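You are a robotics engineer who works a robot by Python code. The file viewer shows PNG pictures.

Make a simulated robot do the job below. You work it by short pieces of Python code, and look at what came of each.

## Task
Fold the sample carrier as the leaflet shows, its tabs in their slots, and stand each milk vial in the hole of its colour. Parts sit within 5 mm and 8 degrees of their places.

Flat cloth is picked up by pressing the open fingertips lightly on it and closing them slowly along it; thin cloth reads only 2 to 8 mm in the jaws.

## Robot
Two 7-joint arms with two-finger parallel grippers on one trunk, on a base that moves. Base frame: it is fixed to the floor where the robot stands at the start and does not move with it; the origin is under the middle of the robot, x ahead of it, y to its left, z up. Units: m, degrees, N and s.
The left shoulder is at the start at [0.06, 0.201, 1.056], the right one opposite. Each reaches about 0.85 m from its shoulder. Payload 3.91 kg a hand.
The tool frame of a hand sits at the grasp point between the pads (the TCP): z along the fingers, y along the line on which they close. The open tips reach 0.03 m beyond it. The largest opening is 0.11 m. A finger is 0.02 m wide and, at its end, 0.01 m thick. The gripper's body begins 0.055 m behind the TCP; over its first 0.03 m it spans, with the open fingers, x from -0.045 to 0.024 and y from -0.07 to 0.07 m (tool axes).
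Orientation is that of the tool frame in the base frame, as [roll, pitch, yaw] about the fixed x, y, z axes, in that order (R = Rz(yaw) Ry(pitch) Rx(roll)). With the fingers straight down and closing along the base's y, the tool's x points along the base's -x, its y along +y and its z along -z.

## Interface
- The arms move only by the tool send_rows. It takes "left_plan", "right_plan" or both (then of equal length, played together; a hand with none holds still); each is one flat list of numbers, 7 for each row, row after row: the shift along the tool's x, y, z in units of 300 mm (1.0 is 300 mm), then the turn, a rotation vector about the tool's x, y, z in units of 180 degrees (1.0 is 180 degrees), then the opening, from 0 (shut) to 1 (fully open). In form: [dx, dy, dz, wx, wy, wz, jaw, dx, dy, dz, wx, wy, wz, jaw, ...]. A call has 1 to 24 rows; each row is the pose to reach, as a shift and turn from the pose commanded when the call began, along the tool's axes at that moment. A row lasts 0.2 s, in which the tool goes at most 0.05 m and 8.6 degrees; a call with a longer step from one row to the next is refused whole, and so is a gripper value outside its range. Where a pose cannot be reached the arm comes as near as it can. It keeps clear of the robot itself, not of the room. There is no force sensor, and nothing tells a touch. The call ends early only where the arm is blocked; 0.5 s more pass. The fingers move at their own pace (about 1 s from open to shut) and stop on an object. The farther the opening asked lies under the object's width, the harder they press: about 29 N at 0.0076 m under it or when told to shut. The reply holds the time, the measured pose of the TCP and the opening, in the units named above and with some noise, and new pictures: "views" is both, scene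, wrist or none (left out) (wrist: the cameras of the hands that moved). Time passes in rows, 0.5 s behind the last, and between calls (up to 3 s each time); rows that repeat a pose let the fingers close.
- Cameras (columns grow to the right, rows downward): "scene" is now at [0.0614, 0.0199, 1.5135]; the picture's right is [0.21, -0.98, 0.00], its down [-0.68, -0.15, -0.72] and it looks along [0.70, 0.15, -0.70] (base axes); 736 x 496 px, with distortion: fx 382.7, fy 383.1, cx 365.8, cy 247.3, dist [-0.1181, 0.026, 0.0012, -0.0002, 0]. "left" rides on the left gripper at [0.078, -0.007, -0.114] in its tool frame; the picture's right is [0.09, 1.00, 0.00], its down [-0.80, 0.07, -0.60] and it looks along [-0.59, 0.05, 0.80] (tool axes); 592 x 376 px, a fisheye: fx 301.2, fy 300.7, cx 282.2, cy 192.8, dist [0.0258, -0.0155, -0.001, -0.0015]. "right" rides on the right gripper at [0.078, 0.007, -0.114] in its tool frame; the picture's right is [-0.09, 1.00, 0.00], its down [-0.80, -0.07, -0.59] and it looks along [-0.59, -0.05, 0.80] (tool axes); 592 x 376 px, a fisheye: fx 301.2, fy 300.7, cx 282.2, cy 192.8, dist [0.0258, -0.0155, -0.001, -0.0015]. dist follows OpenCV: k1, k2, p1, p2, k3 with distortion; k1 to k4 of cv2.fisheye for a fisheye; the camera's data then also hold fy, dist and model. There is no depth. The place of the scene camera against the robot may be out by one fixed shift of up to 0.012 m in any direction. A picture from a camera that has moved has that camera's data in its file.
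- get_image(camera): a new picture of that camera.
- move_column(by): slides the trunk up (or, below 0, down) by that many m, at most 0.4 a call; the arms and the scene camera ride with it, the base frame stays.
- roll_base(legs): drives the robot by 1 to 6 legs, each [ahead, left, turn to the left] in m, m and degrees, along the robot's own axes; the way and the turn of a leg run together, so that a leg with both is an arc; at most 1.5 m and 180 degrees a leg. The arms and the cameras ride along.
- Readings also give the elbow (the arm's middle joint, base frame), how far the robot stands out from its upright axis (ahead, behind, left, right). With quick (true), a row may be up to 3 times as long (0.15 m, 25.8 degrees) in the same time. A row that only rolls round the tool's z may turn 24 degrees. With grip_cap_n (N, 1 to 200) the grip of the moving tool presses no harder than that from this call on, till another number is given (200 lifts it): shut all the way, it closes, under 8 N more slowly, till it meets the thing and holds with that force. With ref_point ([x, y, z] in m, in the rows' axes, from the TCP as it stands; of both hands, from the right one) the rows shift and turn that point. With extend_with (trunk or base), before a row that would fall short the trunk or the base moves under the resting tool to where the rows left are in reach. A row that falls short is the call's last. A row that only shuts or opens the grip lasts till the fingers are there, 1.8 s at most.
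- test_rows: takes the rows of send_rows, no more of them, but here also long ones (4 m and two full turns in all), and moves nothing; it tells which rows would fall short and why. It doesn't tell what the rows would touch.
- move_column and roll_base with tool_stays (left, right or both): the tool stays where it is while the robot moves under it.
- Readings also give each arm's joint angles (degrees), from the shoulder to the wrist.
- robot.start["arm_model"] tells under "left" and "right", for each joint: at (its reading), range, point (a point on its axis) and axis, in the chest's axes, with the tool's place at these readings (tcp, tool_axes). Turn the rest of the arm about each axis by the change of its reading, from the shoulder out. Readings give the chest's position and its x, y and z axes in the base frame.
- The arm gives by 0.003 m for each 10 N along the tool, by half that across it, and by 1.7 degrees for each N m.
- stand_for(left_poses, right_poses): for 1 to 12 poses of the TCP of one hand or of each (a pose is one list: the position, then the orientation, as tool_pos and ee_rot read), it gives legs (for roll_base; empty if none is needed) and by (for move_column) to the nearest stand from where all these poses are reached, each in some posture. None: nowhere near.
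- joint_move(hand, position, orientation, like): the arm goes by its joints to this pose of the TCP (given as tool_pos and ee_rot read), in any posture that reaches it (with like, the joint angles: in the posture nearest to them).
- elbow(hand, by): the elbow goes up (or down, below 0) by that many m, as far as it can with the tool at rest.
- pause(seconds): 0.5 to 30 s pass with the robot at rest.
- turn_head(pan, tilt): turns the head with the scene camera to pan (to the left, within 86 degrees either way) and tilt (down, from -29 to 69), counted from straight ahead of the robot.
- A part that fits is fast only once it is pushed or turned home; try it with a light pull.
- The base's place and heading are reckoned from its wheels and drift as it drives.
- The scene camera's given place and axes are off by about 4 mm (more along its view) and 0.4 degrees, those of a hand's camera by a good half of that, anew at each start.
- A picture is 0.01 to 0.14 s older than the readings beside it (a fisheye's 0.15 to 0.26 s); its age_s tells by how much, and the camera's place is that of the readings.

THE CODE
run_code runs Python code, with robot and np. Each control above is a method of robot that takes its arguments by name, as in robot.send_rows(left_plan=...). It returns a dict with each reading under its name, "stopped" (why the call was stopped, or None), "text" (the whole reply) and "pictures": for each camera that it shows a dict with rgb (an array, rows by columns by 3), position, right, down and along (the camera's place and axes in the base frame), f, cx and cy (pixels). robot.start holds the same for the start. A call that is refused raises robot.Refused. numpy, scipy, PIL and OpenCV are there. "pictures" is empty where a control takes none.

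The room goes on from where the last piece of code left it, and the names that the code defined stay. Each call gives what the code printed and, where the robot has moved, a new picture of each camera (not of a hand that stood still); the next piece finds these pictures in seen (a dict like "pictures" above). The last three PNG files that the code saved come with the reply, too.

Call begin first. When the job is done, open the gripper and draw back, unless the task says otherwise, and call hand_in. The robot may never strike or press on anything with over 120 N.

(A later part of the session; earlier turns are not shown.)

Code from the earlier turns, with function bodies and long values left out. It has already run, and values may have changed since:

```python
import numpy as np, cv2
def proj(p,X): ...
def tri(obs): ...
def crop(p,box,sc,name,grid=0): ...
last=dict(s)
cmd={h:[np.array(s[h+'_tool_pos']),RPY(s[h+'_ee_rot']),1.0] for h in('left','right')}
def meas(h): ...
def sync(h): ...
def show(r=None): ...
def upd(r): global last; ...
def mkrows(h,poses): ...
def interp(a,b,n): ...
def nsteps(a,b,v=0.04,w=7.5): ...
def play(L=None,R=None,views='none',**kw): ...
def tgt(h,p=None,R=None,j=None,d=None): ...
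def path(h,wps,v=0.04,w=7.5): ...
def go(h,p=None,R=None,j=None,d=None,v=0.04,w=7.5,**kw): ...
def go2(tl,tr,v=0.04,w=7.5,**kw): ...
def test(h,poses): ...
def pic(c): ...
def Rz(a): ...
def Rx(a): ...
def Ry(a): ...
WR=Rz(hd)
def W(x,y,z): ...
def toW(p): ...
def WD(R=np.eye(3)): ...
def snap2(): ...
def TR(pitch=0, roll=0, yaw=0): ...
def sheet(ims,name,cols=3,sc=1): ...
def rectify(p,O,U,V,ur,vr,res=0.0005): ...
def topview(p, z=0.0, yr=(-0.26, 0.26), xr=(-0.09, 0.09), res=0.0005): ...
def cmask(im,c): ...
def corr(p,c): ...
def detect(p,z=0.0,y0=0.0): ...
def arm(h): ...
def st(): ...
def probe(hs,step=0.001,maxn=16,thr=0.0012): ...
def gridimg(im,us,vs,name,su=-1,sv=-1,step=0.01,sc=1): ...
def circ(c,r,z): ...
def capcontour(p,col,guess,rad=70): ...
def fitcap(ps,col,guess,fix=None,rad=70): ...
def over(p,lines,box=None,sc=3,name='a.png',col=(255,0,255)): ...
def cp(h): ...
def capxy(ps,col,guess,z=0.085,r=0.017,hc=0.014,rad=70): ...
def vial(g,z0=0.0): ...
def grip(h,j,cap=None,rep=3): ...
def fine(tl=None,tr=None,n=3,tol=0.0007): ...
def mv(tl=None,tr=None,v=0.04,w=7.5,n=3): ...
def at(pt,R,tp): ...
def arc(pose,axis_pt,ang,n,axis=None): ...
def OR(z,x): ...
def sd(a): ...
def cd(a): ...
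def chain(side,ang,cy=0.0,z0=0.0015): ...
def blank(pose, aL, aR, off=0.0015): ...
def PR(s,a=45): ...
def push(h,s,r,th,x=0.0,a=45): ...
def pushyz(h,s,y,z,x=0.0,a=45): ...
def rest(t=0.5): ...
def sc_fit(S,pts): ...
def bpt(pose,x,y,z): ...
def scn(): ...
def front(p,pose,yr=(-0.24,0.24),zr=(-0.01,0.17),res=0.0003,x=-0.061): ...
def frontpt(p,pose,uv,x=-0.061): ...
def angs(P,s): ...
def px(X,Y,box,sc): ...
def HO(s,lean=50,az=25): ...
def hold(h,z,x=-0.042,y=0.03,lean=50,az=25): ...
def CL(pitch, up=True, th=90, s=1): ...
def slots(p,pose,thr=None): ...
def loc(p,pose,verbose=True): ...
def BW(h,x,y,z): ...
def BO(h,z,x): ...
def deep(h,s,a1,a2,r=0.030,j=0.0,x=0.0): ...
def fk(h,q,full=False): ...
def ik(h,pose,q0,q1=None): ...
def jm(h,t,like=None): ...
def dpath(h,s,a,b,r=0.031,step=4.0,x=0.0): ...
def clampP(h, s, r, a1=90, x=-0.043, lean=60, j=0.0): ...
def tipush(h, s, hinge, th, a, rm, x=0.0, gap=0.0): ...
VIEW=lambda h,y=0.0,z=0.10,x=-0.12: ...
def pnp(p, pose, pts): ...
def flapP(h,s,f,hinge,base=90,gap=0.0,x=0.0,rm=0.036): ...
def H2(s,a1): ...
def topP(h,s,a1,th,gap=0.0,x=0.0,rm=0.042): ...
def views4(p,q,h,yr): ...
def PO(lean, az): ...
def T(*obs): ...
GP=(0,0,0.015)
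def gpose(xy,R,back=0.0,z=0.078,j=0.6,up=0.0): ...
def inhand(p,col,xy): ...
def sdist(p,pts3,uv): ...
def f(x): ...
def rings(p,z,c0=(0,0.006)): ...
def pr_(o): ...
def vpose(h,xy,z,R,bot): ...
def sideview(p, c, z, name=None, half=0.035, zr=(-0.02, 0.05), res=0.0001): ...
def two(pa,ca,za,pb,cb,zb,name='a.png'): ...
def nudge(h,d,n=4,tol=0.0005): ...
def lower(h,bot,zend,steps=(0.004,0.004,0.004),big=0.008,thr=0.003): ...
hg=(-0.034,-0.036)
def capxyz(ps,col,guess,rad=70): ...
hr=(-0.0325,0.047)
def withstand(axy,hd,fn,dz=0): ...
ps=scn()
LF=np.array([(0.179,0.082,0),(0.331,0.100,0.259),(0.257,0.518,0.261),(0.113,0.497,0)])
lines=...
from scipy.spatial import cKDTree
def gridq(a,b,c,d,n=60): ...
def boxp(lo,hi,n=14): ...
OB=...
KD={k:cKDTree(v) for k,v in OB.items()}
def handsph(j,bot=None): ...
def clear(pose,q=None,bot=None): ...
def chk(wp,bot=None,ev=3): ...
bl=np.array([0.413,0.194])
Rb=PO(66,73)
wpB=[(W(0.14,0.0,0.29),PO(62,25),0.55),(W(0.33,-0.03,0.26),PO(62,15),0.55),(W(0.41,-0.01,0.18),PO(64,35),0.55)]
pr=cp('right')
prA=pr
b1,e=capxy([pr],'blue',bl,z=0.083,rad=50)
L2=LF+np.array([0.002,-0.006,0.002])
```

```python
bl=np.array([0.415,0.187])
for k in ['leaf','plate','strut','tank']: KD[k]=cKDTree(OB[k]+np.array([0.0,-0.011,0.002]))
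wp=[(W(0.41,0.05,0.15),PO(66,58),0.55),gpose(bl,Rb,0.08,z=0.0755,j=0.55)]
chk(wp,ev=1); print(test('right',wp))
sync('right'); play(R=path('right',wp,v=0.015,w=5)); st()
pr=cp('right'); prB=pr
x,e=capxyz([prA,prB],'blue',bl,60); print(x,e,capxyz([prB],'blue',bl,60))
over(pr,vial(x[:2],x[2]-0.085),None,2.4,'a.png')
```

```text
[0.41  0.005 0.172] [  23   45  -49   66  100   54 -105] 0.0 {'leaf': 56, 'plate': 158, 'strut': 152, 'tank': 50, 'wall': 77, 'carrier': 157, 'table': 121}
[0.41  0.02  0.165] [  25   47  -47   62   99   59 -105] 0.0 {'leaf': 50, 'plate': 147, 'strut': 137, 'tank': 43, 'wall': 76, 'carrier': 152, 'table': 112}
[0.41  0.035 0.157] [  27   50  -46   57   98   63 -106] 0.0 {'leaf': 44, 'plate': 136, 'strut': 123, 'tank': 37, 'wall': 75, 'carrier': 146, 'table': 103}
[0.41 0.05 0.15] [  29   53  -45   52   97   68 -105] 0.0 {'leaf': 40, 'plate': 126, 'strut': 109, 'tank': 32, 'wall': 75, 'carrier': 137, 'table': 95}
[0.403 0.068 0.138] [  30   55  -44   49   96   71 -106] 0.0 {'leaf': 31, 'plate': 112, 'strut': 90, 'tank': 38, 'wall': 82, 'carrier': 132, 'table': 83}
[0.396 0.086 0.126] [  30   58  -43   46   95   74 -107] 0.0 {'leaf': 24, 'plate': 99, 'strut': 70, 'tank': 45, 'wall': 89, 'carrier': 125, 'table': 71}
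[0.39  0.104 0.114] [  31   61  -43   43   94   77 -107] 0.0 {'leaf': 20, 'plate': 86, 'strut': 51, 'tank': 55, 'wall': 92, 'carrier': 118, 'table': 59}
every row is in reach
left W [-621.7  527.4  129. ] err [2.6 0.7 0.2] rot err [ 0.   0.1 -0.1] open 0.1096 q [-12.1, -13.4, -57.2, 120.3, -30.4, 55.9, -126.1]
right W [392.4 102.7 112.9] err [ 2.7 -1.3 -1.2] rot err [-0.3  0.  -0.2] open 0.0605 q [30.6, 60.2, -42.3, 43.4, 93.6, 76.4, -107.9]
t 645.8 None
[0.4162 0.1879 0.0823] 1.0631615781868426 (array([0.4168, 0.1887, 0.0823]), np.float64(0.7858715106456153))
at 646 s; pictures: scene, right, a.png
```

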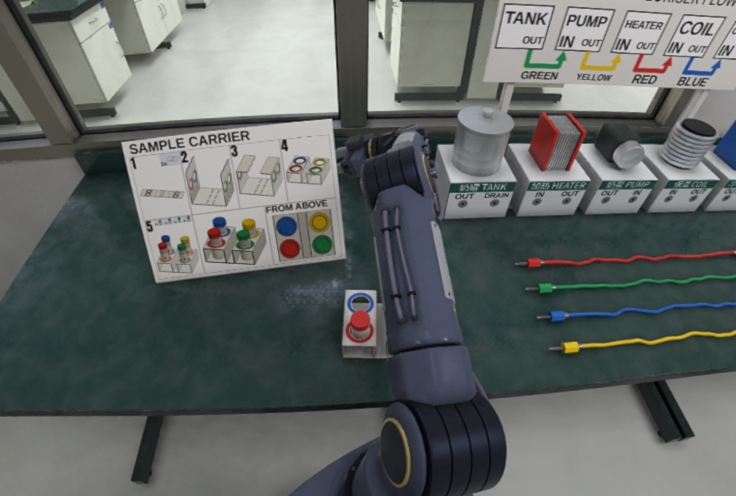

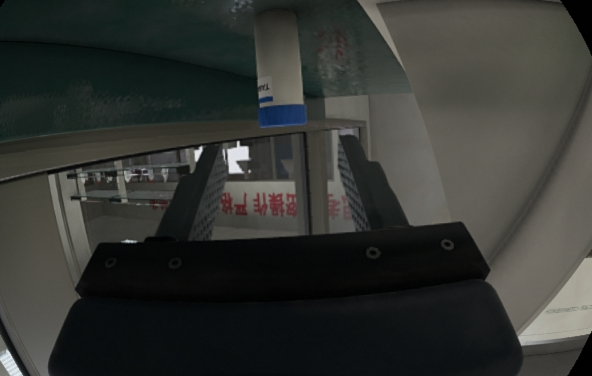

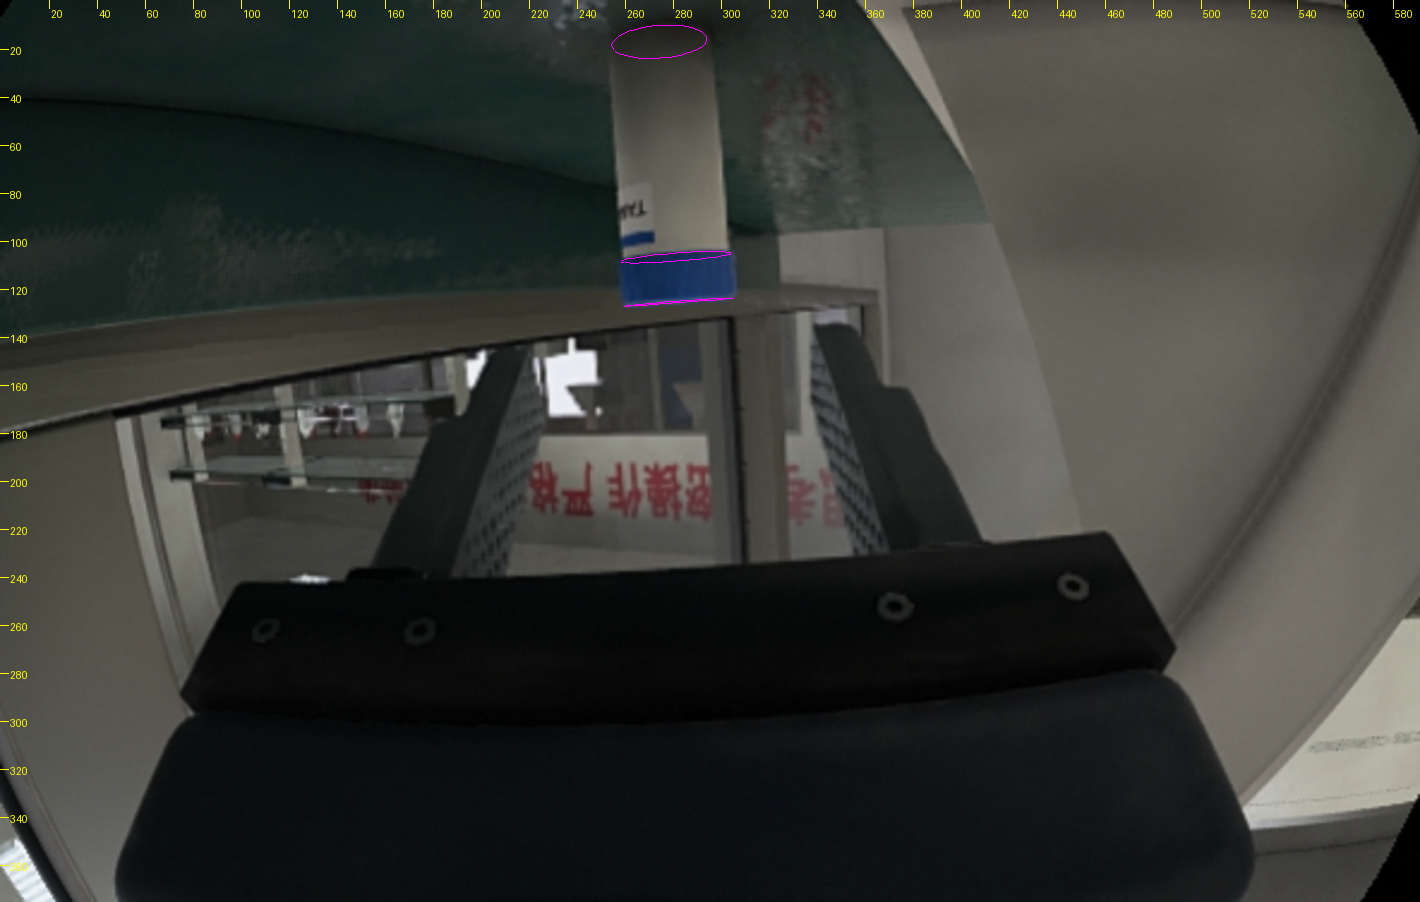

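```python
bl=np.array([0.4168,0.1895])
t=gpose(bl,Rb,0.0,z=0.0755,j=0.55)
chk([t],ev=1); print(test('right',[t]))
mv(None,t,v=0.012); st()
pr=cp('right'); prC=pr
x,e=capxyz([prC],'blue',bl); print(x,e,capxyz([prA,prB,prC],'blue',bl))
over(pr,vial(bl,-0.0028),(160,0,400,220),4,'a.png')
```

```text
[0.397 0.128 0.103] [  30   63  -42   39   94   74 -106] 0.0 {'leaf': 31, 'plate': 77, 'strut': 36, 'tank': 76, 'wall': 85, 'carrier': 111, 'table': 48}
[0.405 0.152 0.092] [  30   67  -41   34   95   72 -103] 0.0 {'leaf': 45, 'plate': 67, 'strut': 31, 'tank': 92, 'wall': 77, 'carrier': 101, 'table': 37}
[0.413 0.176 0.082] [  30   71  -41   28   95   69 -100] 0.0 {'leaf': 24, 'plate': 43, 'strut': 23, 'tank': 111, 'wall': 69, 'carrier': 88, 'table': 26}
every row is in reach
left W [-622.6  526.7  130. ] err [ 1.7 -0.   1.2] rot err [ 0.   0.1 -0.1] open 0.1096 q [-12.1, -13.4, -57.2, 120.3, -30.4, 55.9, -126.1]
right W [413.7 175.9  79.1] err [ 0.9 -0.5 -2.5] rot err [ 0.   0.1 -0.2] open 0.0605 q [30.0, 70.0, -39.5, 29.4, 93.5, 69.0, -100.9]
t 649.3 None
[0.4348 0.2607 0.0996] 3.4740465461037755 (array([0.417 , 0.1871, 0.0827]), np.float64(4.800793500304672))
at 649 s; pictures: scene, right, a.png
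```

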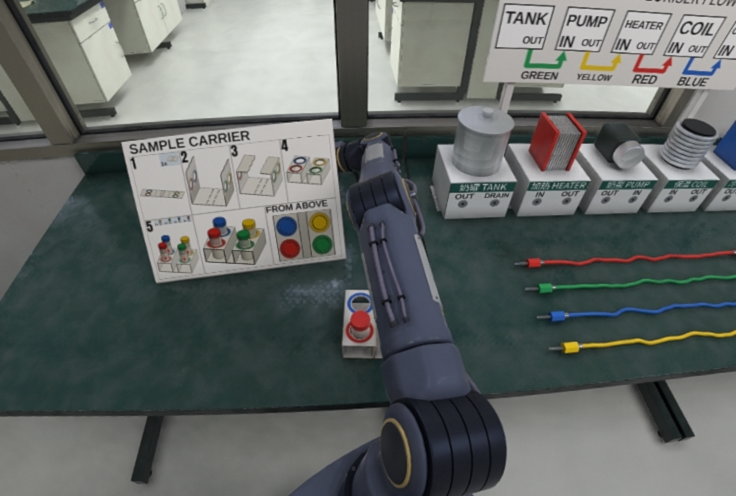

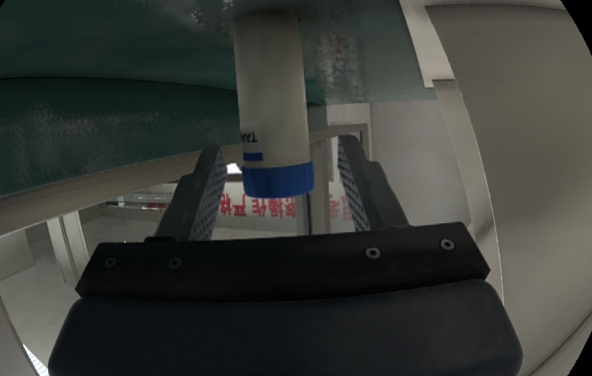

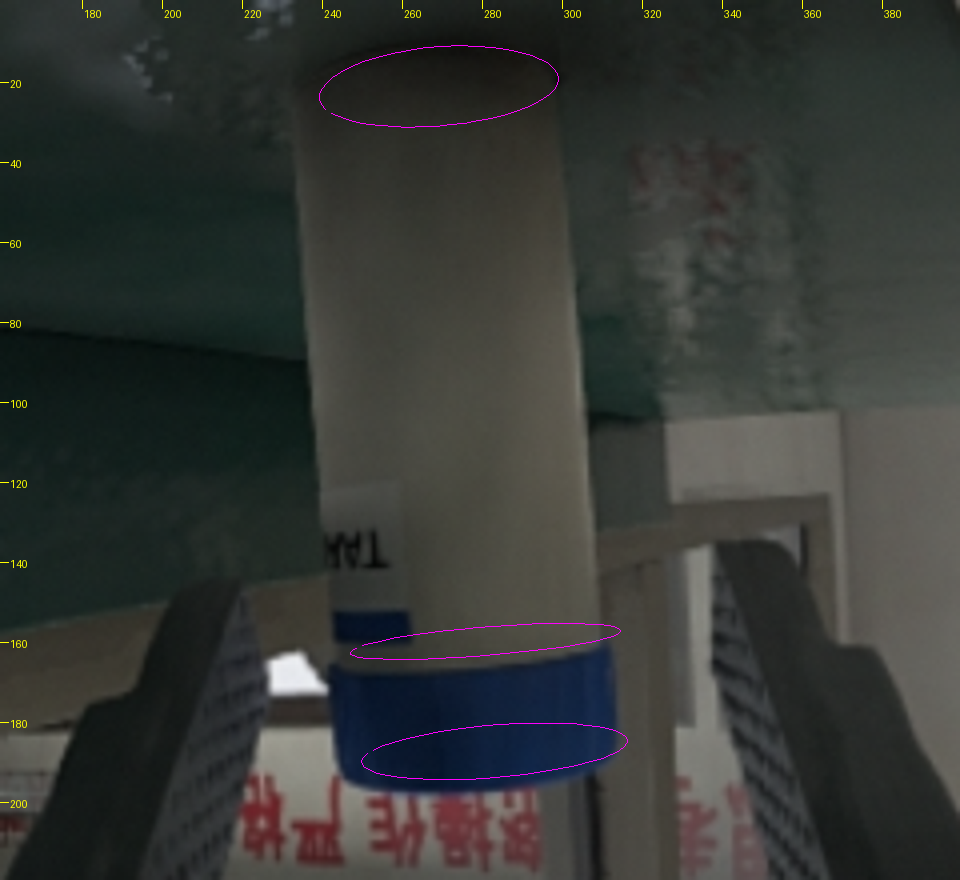

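```python
P,R=meas('right')
go('right',d=-R[:,1]*0.001+np.array([0,0,0.001]),v=0.002)
grip('right',0.38,rep=3)
grip('right',0,cap=15,rep=6); st()
pr0=cp('right'); P,R=pr0['tool']; zgrip=toW(P)[2]
cB=toW(P+R@np.array([0,0,0.0115])); botB=R.T@(W(cB[0],cB[1],-0.002)-P); print(botB,zgrip)
go('right',d=WR@np.array([0.0,-0.005,0.02]),v=0.008)
pr=cp('right'); P,R=pr['tool']; b=toW(P+R@botB)
over(pr,vial(b[:2],b[2]),(160,0,400,220),4,'a.png'); st()
```

```text
left W [-622.7  526.7  130. ] err [1.6 0.  1.2] rot err [ 0.   0.1 -0.1] open 0.1096 q [-12.1, -13.4, -57.2, 120.3, -30.4, 55.9, -126.1]
right W [412.9 175.8  81. ] err [-0.8 -0.3 -1.6] rot err [-0.   0.3 -0.3] open 0.0333 q [30.2, 70.1, -39.6, 28.7, 93.2, 69.1, -100.3]
t 653.4 None
[ 0.0715 -0.0003  0.0435] 0.08099999999999996
left W [-622.8  526.9  130.1] err [1.6 0.1 1.3] rot err [ 0.1  0.1 -0.1] open 0.1096 q [-12.2, -13.5, -57.2, 120.3, -30.5, 55.9, -126.0]
right W [414.4 169.6 101.2] err [ 0.7 -1.5 -1.4] rot err [-0.1  0.3 -0.2] open 0.0333 q [29.4, 68.2, -42.4, 29.7, 94.6, 70.8, -99.1]
t 654.5 None
at 654 s; pictures: scene, right, a.png
```

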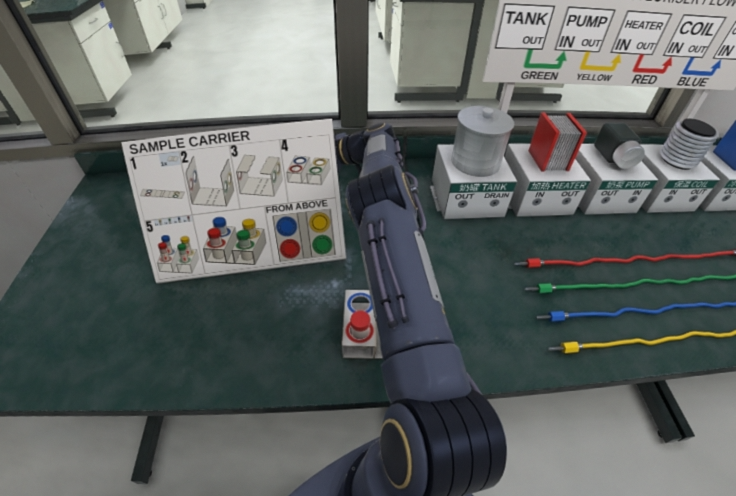

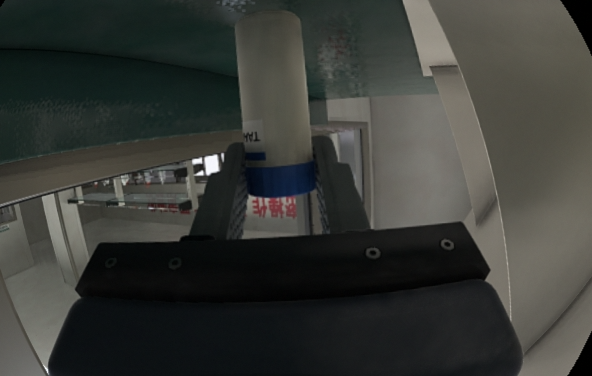

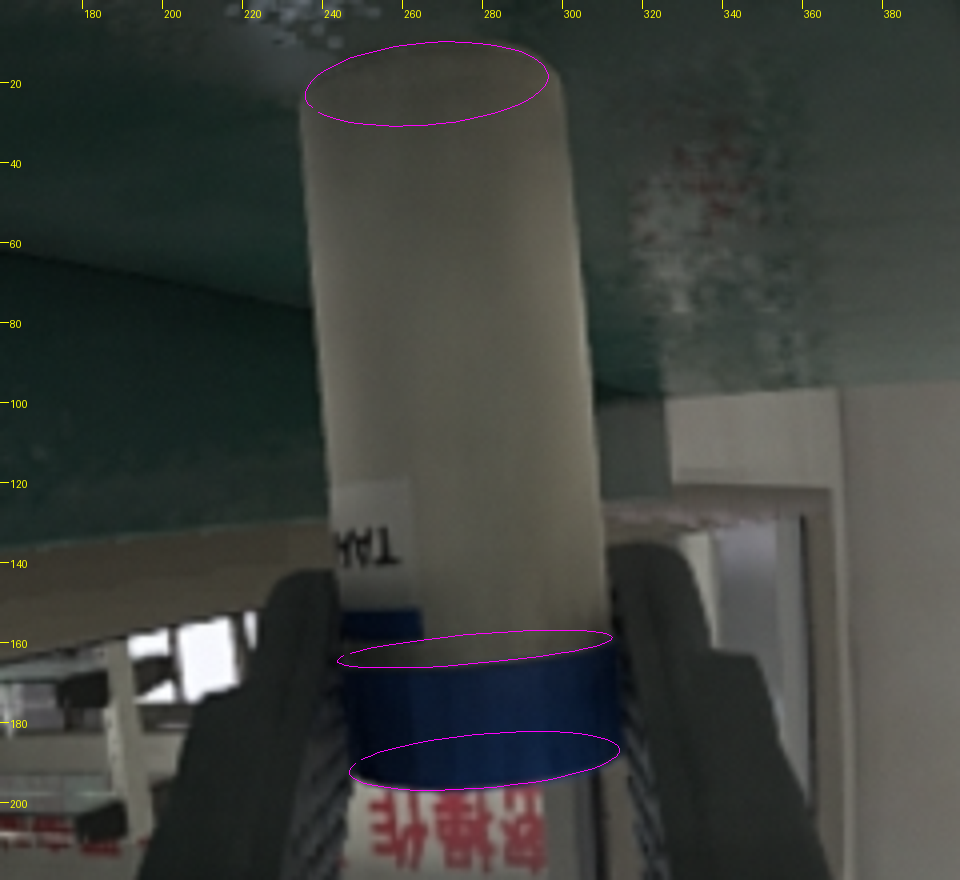

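```python
wp=[(W(0.408,0.12,0.118),PO(66,73),0),(W(0.412,0.05,0.15),PO(66,58),0),(W(0.41,-0.015,0.18),PO(66,35),0),(W(0.33,-0.04,0.26),PO(66,15),0),(W(0.16,-0.02,0.28),PO(66,25),0)]
chk(wp,bot=botB,ev=2); print(test('right',wp))
sync('right'); play(R=path('right',wp[:3],v=0.015,w=5)); st()
play(R=path('right',wp[3:],v=0.025,w=5)); st()
```

```text
[0.411 0.146 0.11 ] [  31   66  -42   31   94   73 -100] 0.0 {'leaf': 42, 'plate': 54, 'strut': 54, 'tank': 91, 'wall': 71, 'carrier': 101, 'table': 20}
[0.409 0.097 0.129] [  31   60  -43   41   95   73 -103] 0.0 {'leaf': 28, 'plate': 57, 'strut': 82, 'tank': 51, 'wall': 79, 'carrier': 119, 'table': 39}
[0.412 0.05  0.15 ] [  29   53  -45   51   97   68 -105] 0.0 {'leaf': 41, 'plate': 85, 'strut': 123, 'tank': 31, 'wall': 84, 'carrier': 136, 'table': 60}
[0.411 0.017 0.165] [  26   48  -47   62  100   59 -107] 0.0 {'leaf': 53, 'plate': 112, 'strut': 153, 'tank': 40, 'wall': 85, 'carrier': 152, 'table': 75}
[ 0.41  -0.015  0.18 ] [  22   43  -49   69  104   50 -107] 0.0 {'leaf': 68, 'plate': 144, 'strut': 170, 'tank': 55, 'wall': 86, 'carrier': 161, 'table': 90}
[ 0.37  -0.028  0.22 ] [  11   32  -53   84  106   39 -110] 0.0 {'leaf': 74, 'plate': 172, 'strut': 170, 'tank': 66, 'wall': 127, 'carrier': 177, 'table': 130}
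[ 0.33 -0.04  0.26] [  -2   20  -57   94  108   23 -114] 0.0 {'leaf': 90, 'plate': 208, 'strut': 184, 'tank': 91, 'wall': 170, 'carrier': 175, 'table': 145}
[ 0.273 -0.033  0.267] [ -11    8  -59  105  110   18 -127] 0.0 {'leaf': 86, 'plate': 204, 'strut': 183, 'tank': 131, 'wall': 225, 'carrier': 147, 'table': 145}
[ 0.217 -0.027  0.273] [ -10   -7  -49  115  117    9 -144] 0.0 {'leaf': 103, 'plate': 202, 'strut': 191, 'tank': 169, 'wall': 281, 'carrier': 134, 'table': 145}
[ 0.16 -0.02  0.28] [  -3  -18  -37  124  118    4 -150] 0.0 {'leaf': 130, 'plate': 202, 'strut': 215, 'tank': 208, 'wall': 337, 'carrier': 138, 'table': 145}
every row is in reach
left W [-622.5  527.   129.9] err [1.9 0.3 1.1] rot err [ 0.   0.1 -0.1] open 0.1096 q [-12.4, -13.1, -57.5, 120.4, -30.3, 55.6, -126.2]
right W [410.6 -15.1 180.9] err [ 0.6 -0.1  0.9] rot err [-0.  -0.   0.3] open 0.0331 q [21.9, 42.7, -49.3, 70.0, 104.0, 50.7, -107.5]
t 657.8 None
left W [-623.7  526.7  128.7] err [ 0.7 -0.1 -0.1] rot err [ 0.   0.  -0.1] open 0.1096 q [-12.4, -13.1, -57.5, 120.3, -30.3, 55.7, -126.2]
right W [161.1 -22.5 276.9] err [ 1.1 -2.5 -3.1] rot err [-0.1 -0.  -0.1] open 0.0331 q [-4.4, -18.5, -38.6, 124.2, 125.2, 3.9, -157.9]
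t 661.4 None
at 661 s; pictures: scene, right
```

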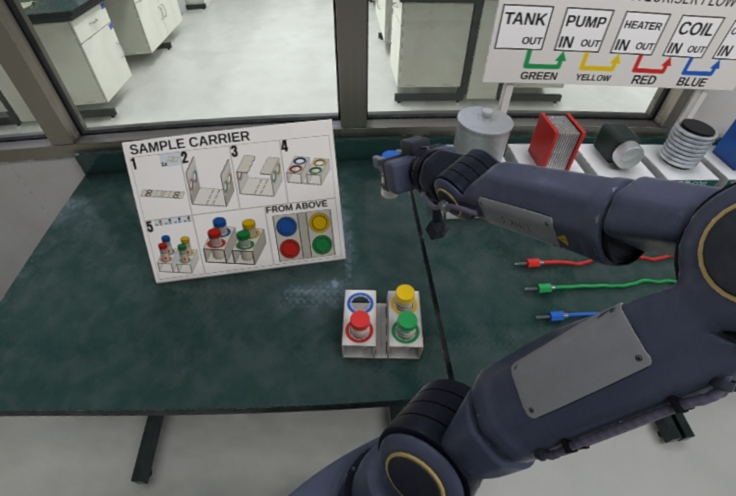

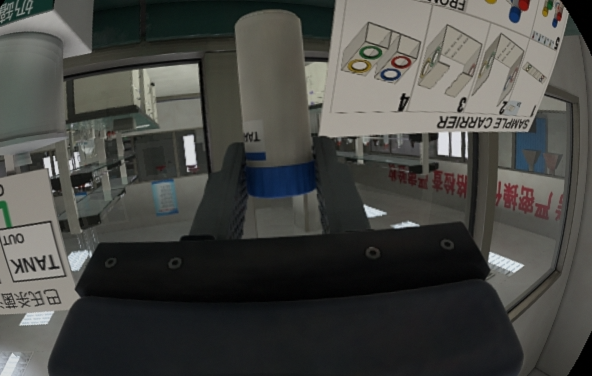

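```python
r=upd(robot.roll_base(legs=[[0,0,-44.1],[0.005,-0.066,0]])); print(r['stopped']); sync('left'); sync('right')
x,y,hd=last['robot x, y, heading']; print(toW(np.array([x,y,0.85])),hd)
r=upd(robot.turn_head(pan=0,tilt=48)); st()
ps=scn(); print(rings(ps,0.048))
R=cmd['right'][1]; zz=WR.T@R[:,2]; print(np.degrees(np.arctan2(zz[1],zz[0])),np.degrees(np.arccos(-zz[2])))
```

```text
None
[-0.4422 -0.0175 -0.0005] 14.0
left W [-239.   445.4  128.9] err [-0.1  0.4 -0.2] rot err [-0.1  0.  -0. ] open 0.1096 q [-12.4, -13.1, -57.5, 120.4, -30.3, 55.7, -126.2]
right W [ -56.9 -494.2  276.6] err [ 0.3  0.1 -0.3] rot err [-0.  0.  0.] open 0.0331 q [-4.5, -18.5, -38.8, 124.1, 125.1, 3.9, -157.9]
t 666.3 None
{'blue': (np.float64(0.026789663607712882), np.float64(0.04589703229108319), np.float64(0.024617286982294904), 423), 'red': (np.float64(-0.03140535628772513), np.float64(0.047525041003438094), np.float64(0.024769440319935217), 421), 'yellow': (np.float64(0.024406360292616808), np.float64(-0.03837777104402903), np.float64(0.024692519384350475), 296), 'green': (np.float64(-0.03419065708380643), np.float64(-0.036628801177692155), np.float64(0.023758774590006516), 361)}
-18.920192803996745 66.0000388535167
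at 666 s; pictures: scene, right, left
```

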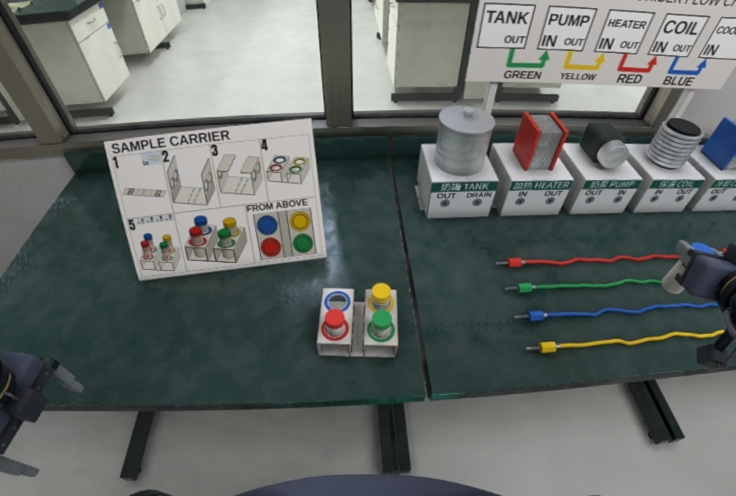

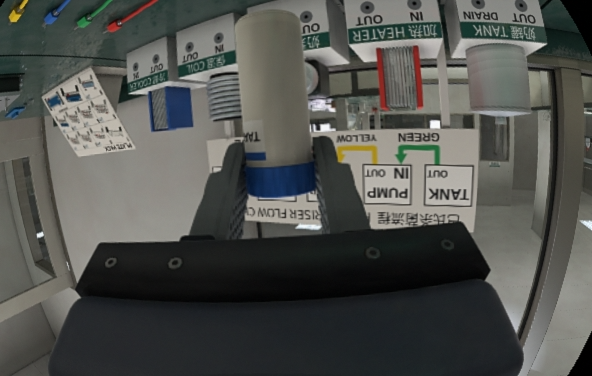

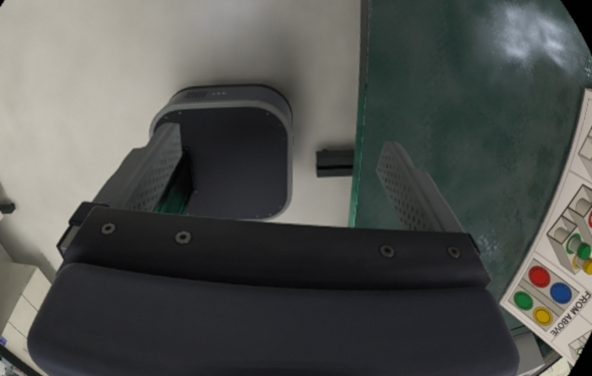

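```python
for k in OB: KD[k]=cKDTree(OB[k])
sg=(0.09,-0.205)
for az in (-10,0,10):
    Rs=PO(66,az)
    wp=[vpose('right',(0.09,-0.25),0.15,Rs,botB),vpose('right',sg,0.06,Rs,botB),vpose('right',sg,0.0,Rs,botB)]
    print(az); chk(wp,bot=botB,ev=3); print(test('right',wp))
```

```text
-10
[-0.044 -0.47   0.273] [   9  -14  -25  126  136    8 -165] 0.0 {'leaf': 596, 'plate': 600, 'strut': 698, 'tank': 364, 'wall': 545, 'carrier': 318, 'table': 148}
[-0.003 -0.396  0.259] [  69  -12   43  130  157   16 -172] 0.0 {'leaf': 516, 'plate': 523, 'strut': 616, 'tank': 300, 'wall': 502, 'carrier': 297, 'table': 148}
[ 0.039 -0.322  0.246] [ 104  -24   86  129  164   21 -162] 0.0 {'leaf': 436, 'plate': 441, 'strut': 534, 'tank': 250, 'wall': 462, 'carrier': 225, 'table': 148}
[ 0.08  -0.248  0.233] [ 109  -40   98  125  164   22 -146] 0.0 {'leaf': 353, 'plate': 360, 'strut': 452, 'tank': 205, 'wall': 422, 'carrier': 160, 'table': 143}
[ 0.08  -0.214  0.165] [ 112  -64  100  128  164   34 -124] 0.0 {'leaf': 304, 'plate': 305, 'strut': 424, 'tank': 196, 'wall': 422, 'carrier': 95, 'table': 76}
[ 0.08  -0.203  0.083] [ 117  -84  103  127  164   43 -107] 12.1 {'leaf': 268, 'plate': 266, 'strut': 424, 'tank': 192, 'wall': 422, 'carrier': 48, 'table': -6}
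right hand would fall short: row 3 (row 3: joint 2, 5 at its end (1 is at the shoulder); short by 0.031 m and 0.0 degrees; another posture of the arm reaches the last pose; with extend_with the robot looks for a place from which the rows are in reach)
0
[-0.044 -0.47   0.273] [   4  -15  -29  126  132    7 -162] 0.0 {'leaf': 597, 'plate': 601, 'strut': 700, 'tank': 364, 'wall': 545, 'carrier': 318, 'table': 148}
[-0.003 -0.396  0.259] [  41   -9   16  129  151   14 -172] 0.0 {'leaf': 522, 'plate': 524, 'strut': 621, 'tank': 300, 'wall': 503, 'carrier': 302, 'table': 148}
[ 0.038 -0.323  0.246] [ 102  -12   85  129  159   19 -171] 0.0 {'leaf': 437, 'plate': 441, 'strut': 544, 'tank': 250, 'wall': 464, 'carrier': 241, 'table': 148}
[ 0.079 -0.25   0.233] [ 119  -24  109  125  160   23 -162] 0.0 {'leaf': 352, 'plate': 359, 'strut': 463, 'tank': 207, 'wall': 425, 'carrier': 179, 'table': 143}
[ 0.079 -0.216  0.165] [ 124  -44  113  129  164   39 -150] 0.0 {'leaf': 303, 'plate': 305, 'strut': 439, 'tank': 200, 'wall': 425, 'carrier': 113, 'table': 76}
[ 0.079 -0.205  0.083] [ 123  -84  103  128  164   59 -114] 3.3 {'leaf': 272, 'plate': 271, 'strut': 437, 'tank': 195, 'wall': 425, 'carrier': 61, 'table': -6}
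right hand would fall short: row 3 (row 3: joint 2, 5 at its end (1 is at the shoulder); short by 0.006 m and 0.0 degrees; another posture of the arm reaches the last pose; with extend_with the robot looks for a place from which the rows are in reach)
10
[-0.044 -0.47   0.273] [  -1  -16  -34  126  128    7 -159] 0.0 {'leaf': 599, 'plate': 602, 'strut': 701, 'tank': 364, 'wall': 546, 'carrier': 318, 'table': 148}
[-0.003 -0.397  0.259] [   5   -9  -20  128  141   12 -169] 0.0 {'leaf': 522, 'plate': 524, 'strut': 627, 'tank': 300, 'wall': 505, 'carrier': 306, 'table': 148}
[ 0.038 -0.324  0.246] [  88   -2   72  127  148   16 -172] 0.0 {'leaf': 437, 'plate': 441, 'strut': 548, 'tank': 249, 'wall': 466, 'carrier': 248, 'table': 148}
[ 0.079 -0.252  0.233] [ -38   13  -48  123  142   22 -162] 0.0 {'leaf': 352, 'plate': 359, 'strut': 464, 'tank': 207, 'wall': 422, 'carrier': 179, 'table': 143}
[ 0.079 -0.218  0.165] [ -37   29  -48  128  154   39 -165] 0.0 {'leaf': 303, 'plate': 305, 'strut': 440, 'tank': 196, 'wall': 422, 'carrier': 123, 'table': 76}
[ 0.079 -0.207  0.083] [ -29   47  -43  128  161   56 -165] 0.0 {'leaf': 272, 'plate': 271, 'strut': 437, 'tank': 192, 'wall': 422, 'carrier': 75, 'table': -6}
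every row is in reach
at 666 s; pictures: scene
```

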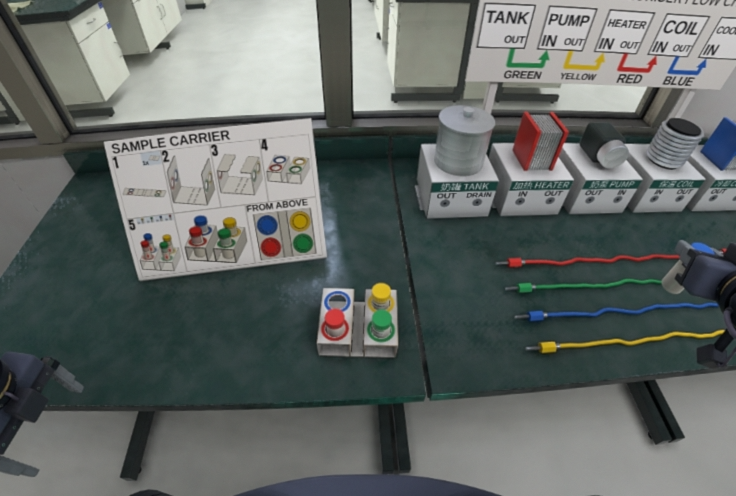

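```python
sg=(0.13,-0.17); Rs=PO(66,30)
wp=[(W(-0.01,-0.36,0.26),Rs,0),vpose('right',(0.13,-0.19),0.12,Rs,botB),vpose('right',sg,0.05,Rs,botB),vpose('right',sg,0.0,Rs,botB)]
chk(wp,bot=botB,ev=2); print(test('right',wp))
```

```text
[-0.05  -0.475  0.274] [   1  -16  -36  124   87   12 -122] 0.0 {'leaf': 612, 'plate': 612, 'strut': 714, 'tank': 372, 'wall': 554, 'carrier': 318, 'table': 148}
[-0.037 -0.437  0.27 ] [   3  -13  -36  122   74   26 -115] 0.0 {'leaf': 572, 'plate': 572, 'strut': 682, 'tank': 344, 'wall': 543, 'carrier': 318, 'table': 148}
[-0.023 -0.398  0.265] [   2   -8  -37  120   69   39 -115] 0.0 {'leaf': 530, 'plate': 530, 'strut': 641, 'tank': 321, 'wall': 523, 'carrier': 318, 'table': 148}
[-0.01 -0.36  0.26] [   1   -1  -38  116   66   51 -118] 0.0 {'leaf': 488, 'plate': 488, 'strut': 601, 'tank': 302, 'wall': 507, 'carrier': 284, 'table': 148}
[ 0.023 -0.319  0.246] [  -3    3  -34  118   75   44 -122] 0.0 {'leaf': 435, 'plate': 436, 'strut': 550, 'tank': 266, 'wall': 474, 'carrier': 240, 'table': 148}
[ 0.055 -0.278  0.231] [  -6    9  -30  118   86   38 -128] 0.0 {'leaf': 382, 'plate': 385, 'strut': 498, 'tank': 229, 'wall': 441, 'carrier': 197, 'table': 142}
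[ 0.088 -0.236  0.217] [  -9   16  -26  116   98   34 -135] 0.0 {'leaf': 330, 'plate': 335, 'strut': 448, 'tank': 192, 'wall': 409, 'carrier': 158, 'table': 127}
[ 0.121 -0.195  0.203] [ -13   23  -24  113  109   31 -141] 0.0 {'leaf': 278, 'plate': 286, 'strut': 397, 'tank': 161, 'wall': 376, 'carrier': 130, 'table': 113}
[ 0.121 -0.182  0.156] [ -13   31  -25  115  122   37 -154] 0.0 {'leaf': 253, 'plate': 257, 'strut': 390, 'tank': 150, 'wall': 376, 'carrier': 112, 'table': 66}
[ 0.121 -0.175  0.108] [ -12   39  -26  115  130   44 -161] 0.0 {'leaf': 235, 'plate': 237, 'strut': 388, 'tank': 146, 'wall': 376, 'carrier': 79, 'table': 18}
[ 0.121 -0.175  0.083] [ -10   43  -26  115  132   48 -164] 0.0 {'leaf': 229, 'plate': 229, 'strut': 391, 'tank': 146, 'wall': 376, 'carrier': 72, 'table': -6}
every row is in reach
at 666 s; pictures: scene
```

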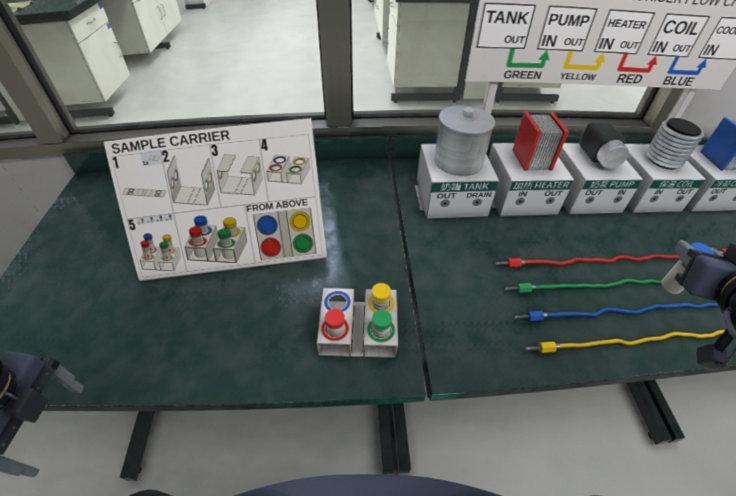

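```python
wl=[(W(-0.06,0.28,0.17),PO(50,-90),1.0),(W(0.02,0.19,0.125),PO(60,-90),1.0)]
print(test('left',wl))
sync('left'); play(L=path('left',wl,v=0.035))
sync('right'); play(R=path('right',wp[:3],v=0.025,w=5))
mv(None,vpose('right',sg,0.008,Rs,botB),v=0.01); st()
pl=cp('left'); pr=cp('right'); ps=scn()
a,_=sideview(pl,sg,0.0,half=0.035,zr=(-0.015,0.1),res=0.00015); b,_=sideview(ps,sg,0.0,half=0.035,zr=(-0.015,0.1),res=0.00015); c,_=sideview(pr,sg,0.0,half=0.035,zr=(-0.015,0.1),res=0.00015)
sheet([a,b,c],'a.png',3)
```

```text
every row is in reach
left W [ 18.8 187.2 125.5] err [-1.2 -2.8  0.5] rot err [-0.1  0.3 -0.2] open 0.1096 q [-5.8, 40.3, -39.9, 94.4, 57.1, 87.3, -143.3]
right W [ 123.6 -174.7   91.9] err [3.  0.3 0.9] rot err [-0.  -0.   0.1] open 0.0331 q [60.1, 70.3, 73.0, 115.0, 38.4, -27.5, -123.3]
t 680.7 None
at 681 s; pictures: scene, right, left, a.png
```

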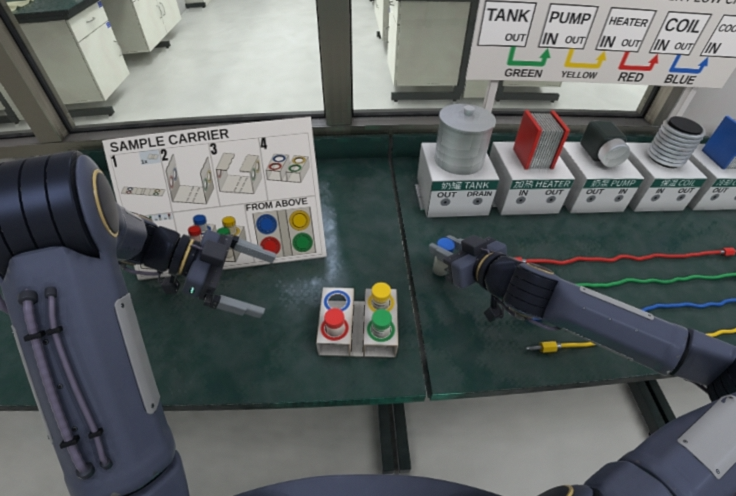

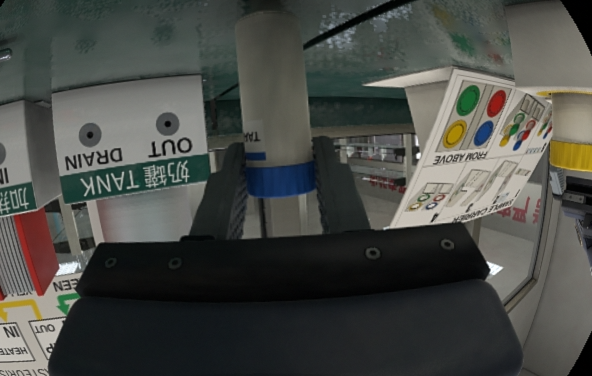

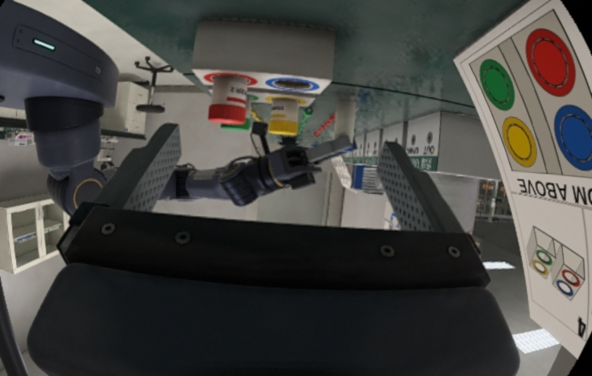

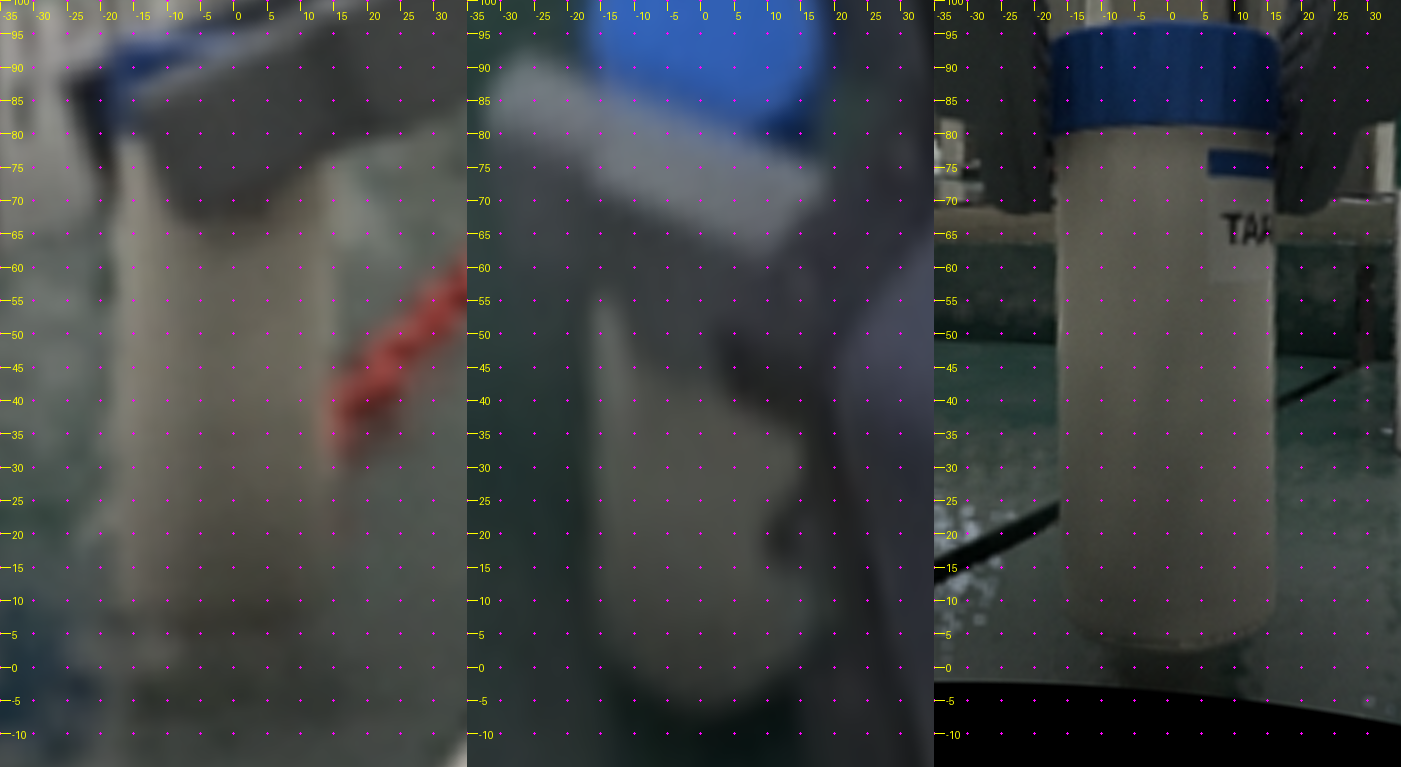

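```python
print(toW(np.array(last['right_elbow'])),[np.round(toW(x),3) for x in fk('right',last['right_joint angles'],True)[2]])
crop(ps,(420,180,736,496),4,'a.png',grid=20)
```

```text
[-0.2273 -0.5165  0.218 ] [array([-0.386, -0.162,  0.053]), array([-0.386, -0.217,  0.204]), array([-0.338, -0.307,  0.208]), array([-0.227, -0.516,  0.216]), array([-0.167, -0.437,  0.203]), array([-0.041, -0.269,  0.176]), array([ 0.015, -0.237,  0.148])]
at 681 s; pictures: a.png
```

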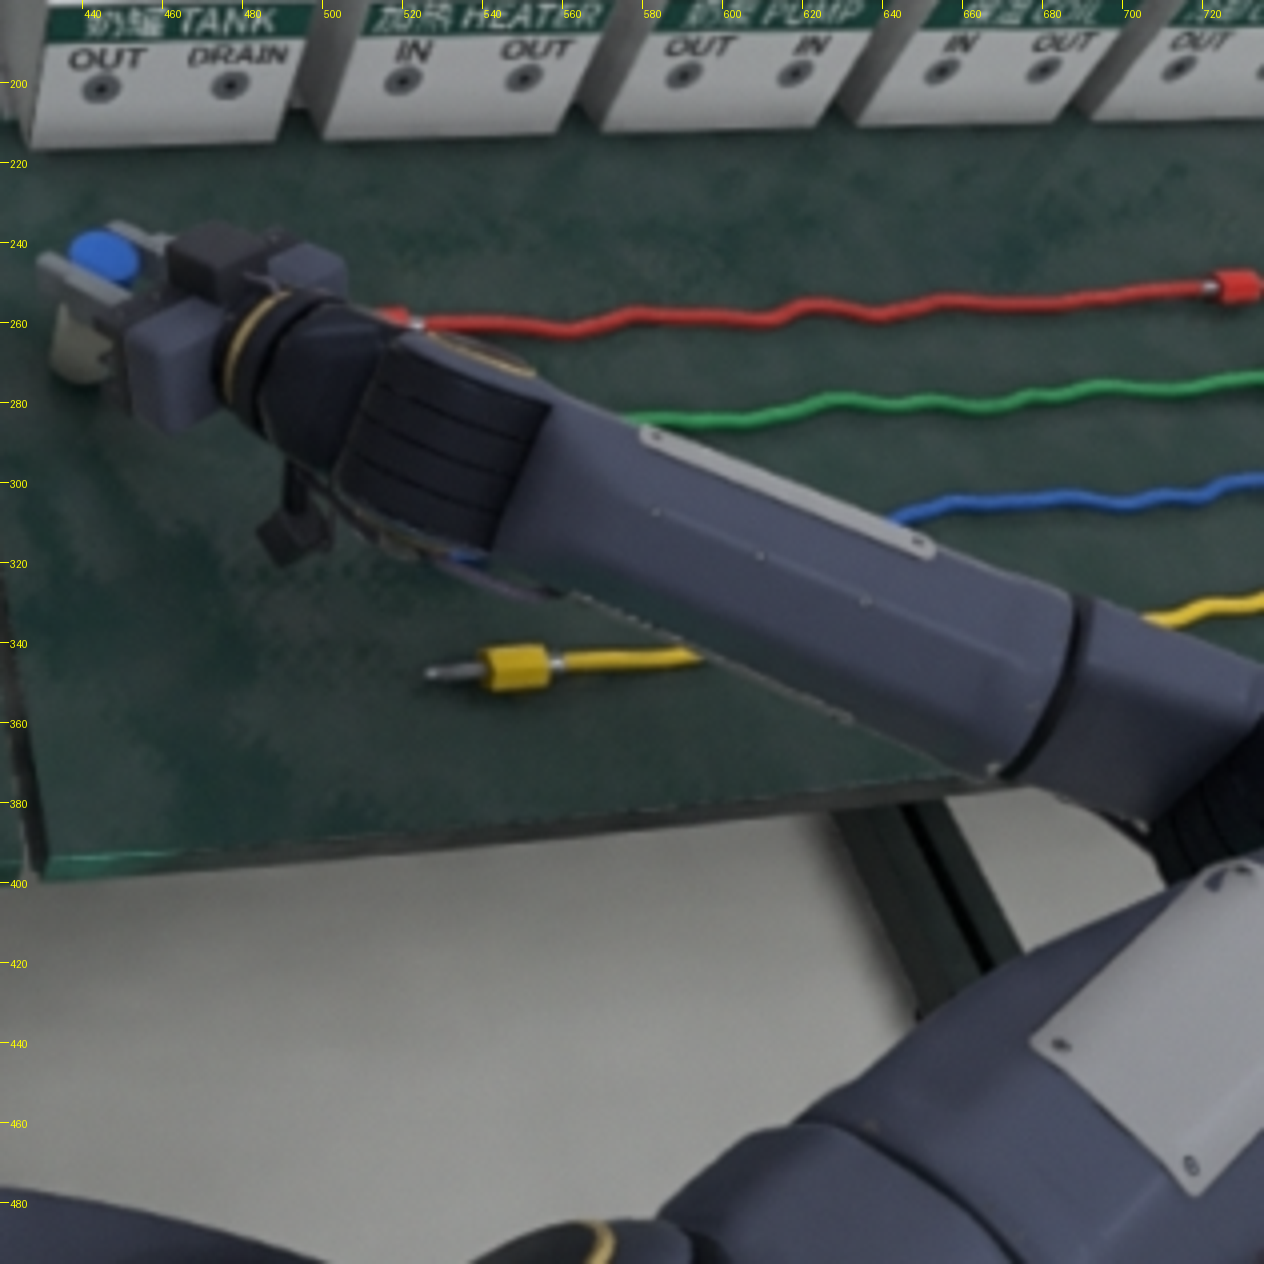

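```python
ok=lower('right',botB,-0.0025,steps=(0.004,0.002,0.002,0.0015,0.0015),thr=0.002); print(ok)
pl=cp('left'); pr=cp('right')
a,_=sideview(pl,sg,0.0,half=0.035,zr=(-0.015,0.1),res=0.00015); c,_=sideview(pr,sg,0.0,half=0.035,zr=(-0.015,0.1),res=0.00015)
sheet([a,c],'a.png',2); st()
```

```text
bottom [ 131.9 -170.5    5.6] lag 0.7
bottom [ 132.5 -170.5    2.4] lag -0.5
bottom [ 131.2 -169.2    1. ] lag 0.1
bottom [ 132.7 -169.7   -1. ] lag -0.4
bottom [ 131.2 -168.4   -2.3] lag -0.2
bottom [ 131.1 -168.5   -2.4] lag 0.1
True
left W [ 18.7 187.2 125.5] err [-1.3 -2.8  0.5] rot err [-0.1  0.3 -0.2] open 0.1096 q [-5.8, 40.3, -39.9, 94.4, 57.1, 87.3, -143.3]
right W [ 121.5 -173.5   80.6] err [0.9 1.6 1. ] rot err [-0.1 -0.1  0. ] open 0.0331 q [60.4, 72.2, 72.3, 114.9, 36.0, -27.7, -123.0]
t 684.1 None
at 684 s; pictures: scene, right, a.png
```

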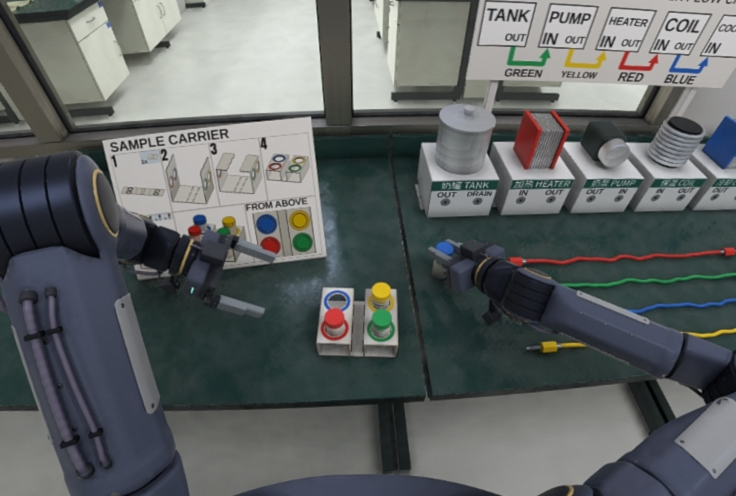

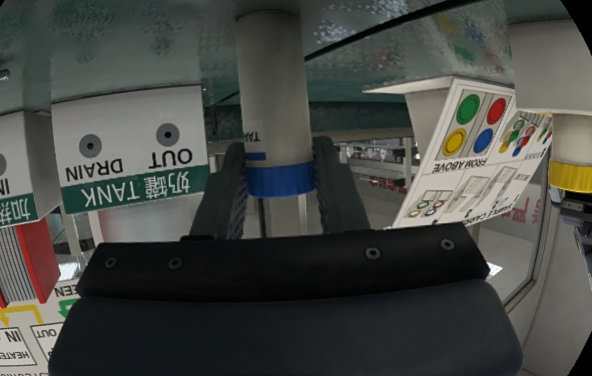

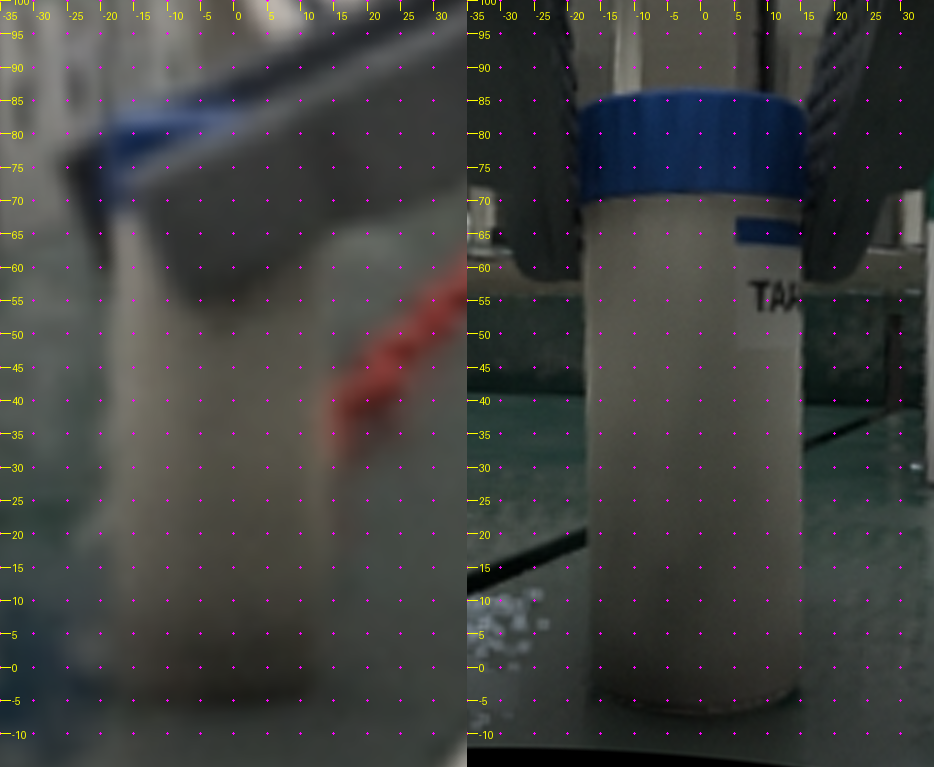

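```python
pA=pr
for i in range(2):
    go('right',d=[0,0,-0.0015],v=0.001); P,R=meas('right'); print(np.round(toW(P)*1000,1),np.round((P-cmd['right'][0])*1000,1))
pr=cp('right')
sheet([np.array(crop(pA,(210,0,350,210),4,'b.png',grid=10)),np.array(crop(pr,(210,0,350,210),4,'b.png',grid=10))],'b.png',2)
```

```text
[ 121.9 -173.6   80.5] [0.9 1.7 2.4]
[ 121.7 -173.8   80.4] [0.8 1.4 3.8]
at 686 s; pictures: scene, b.png
```

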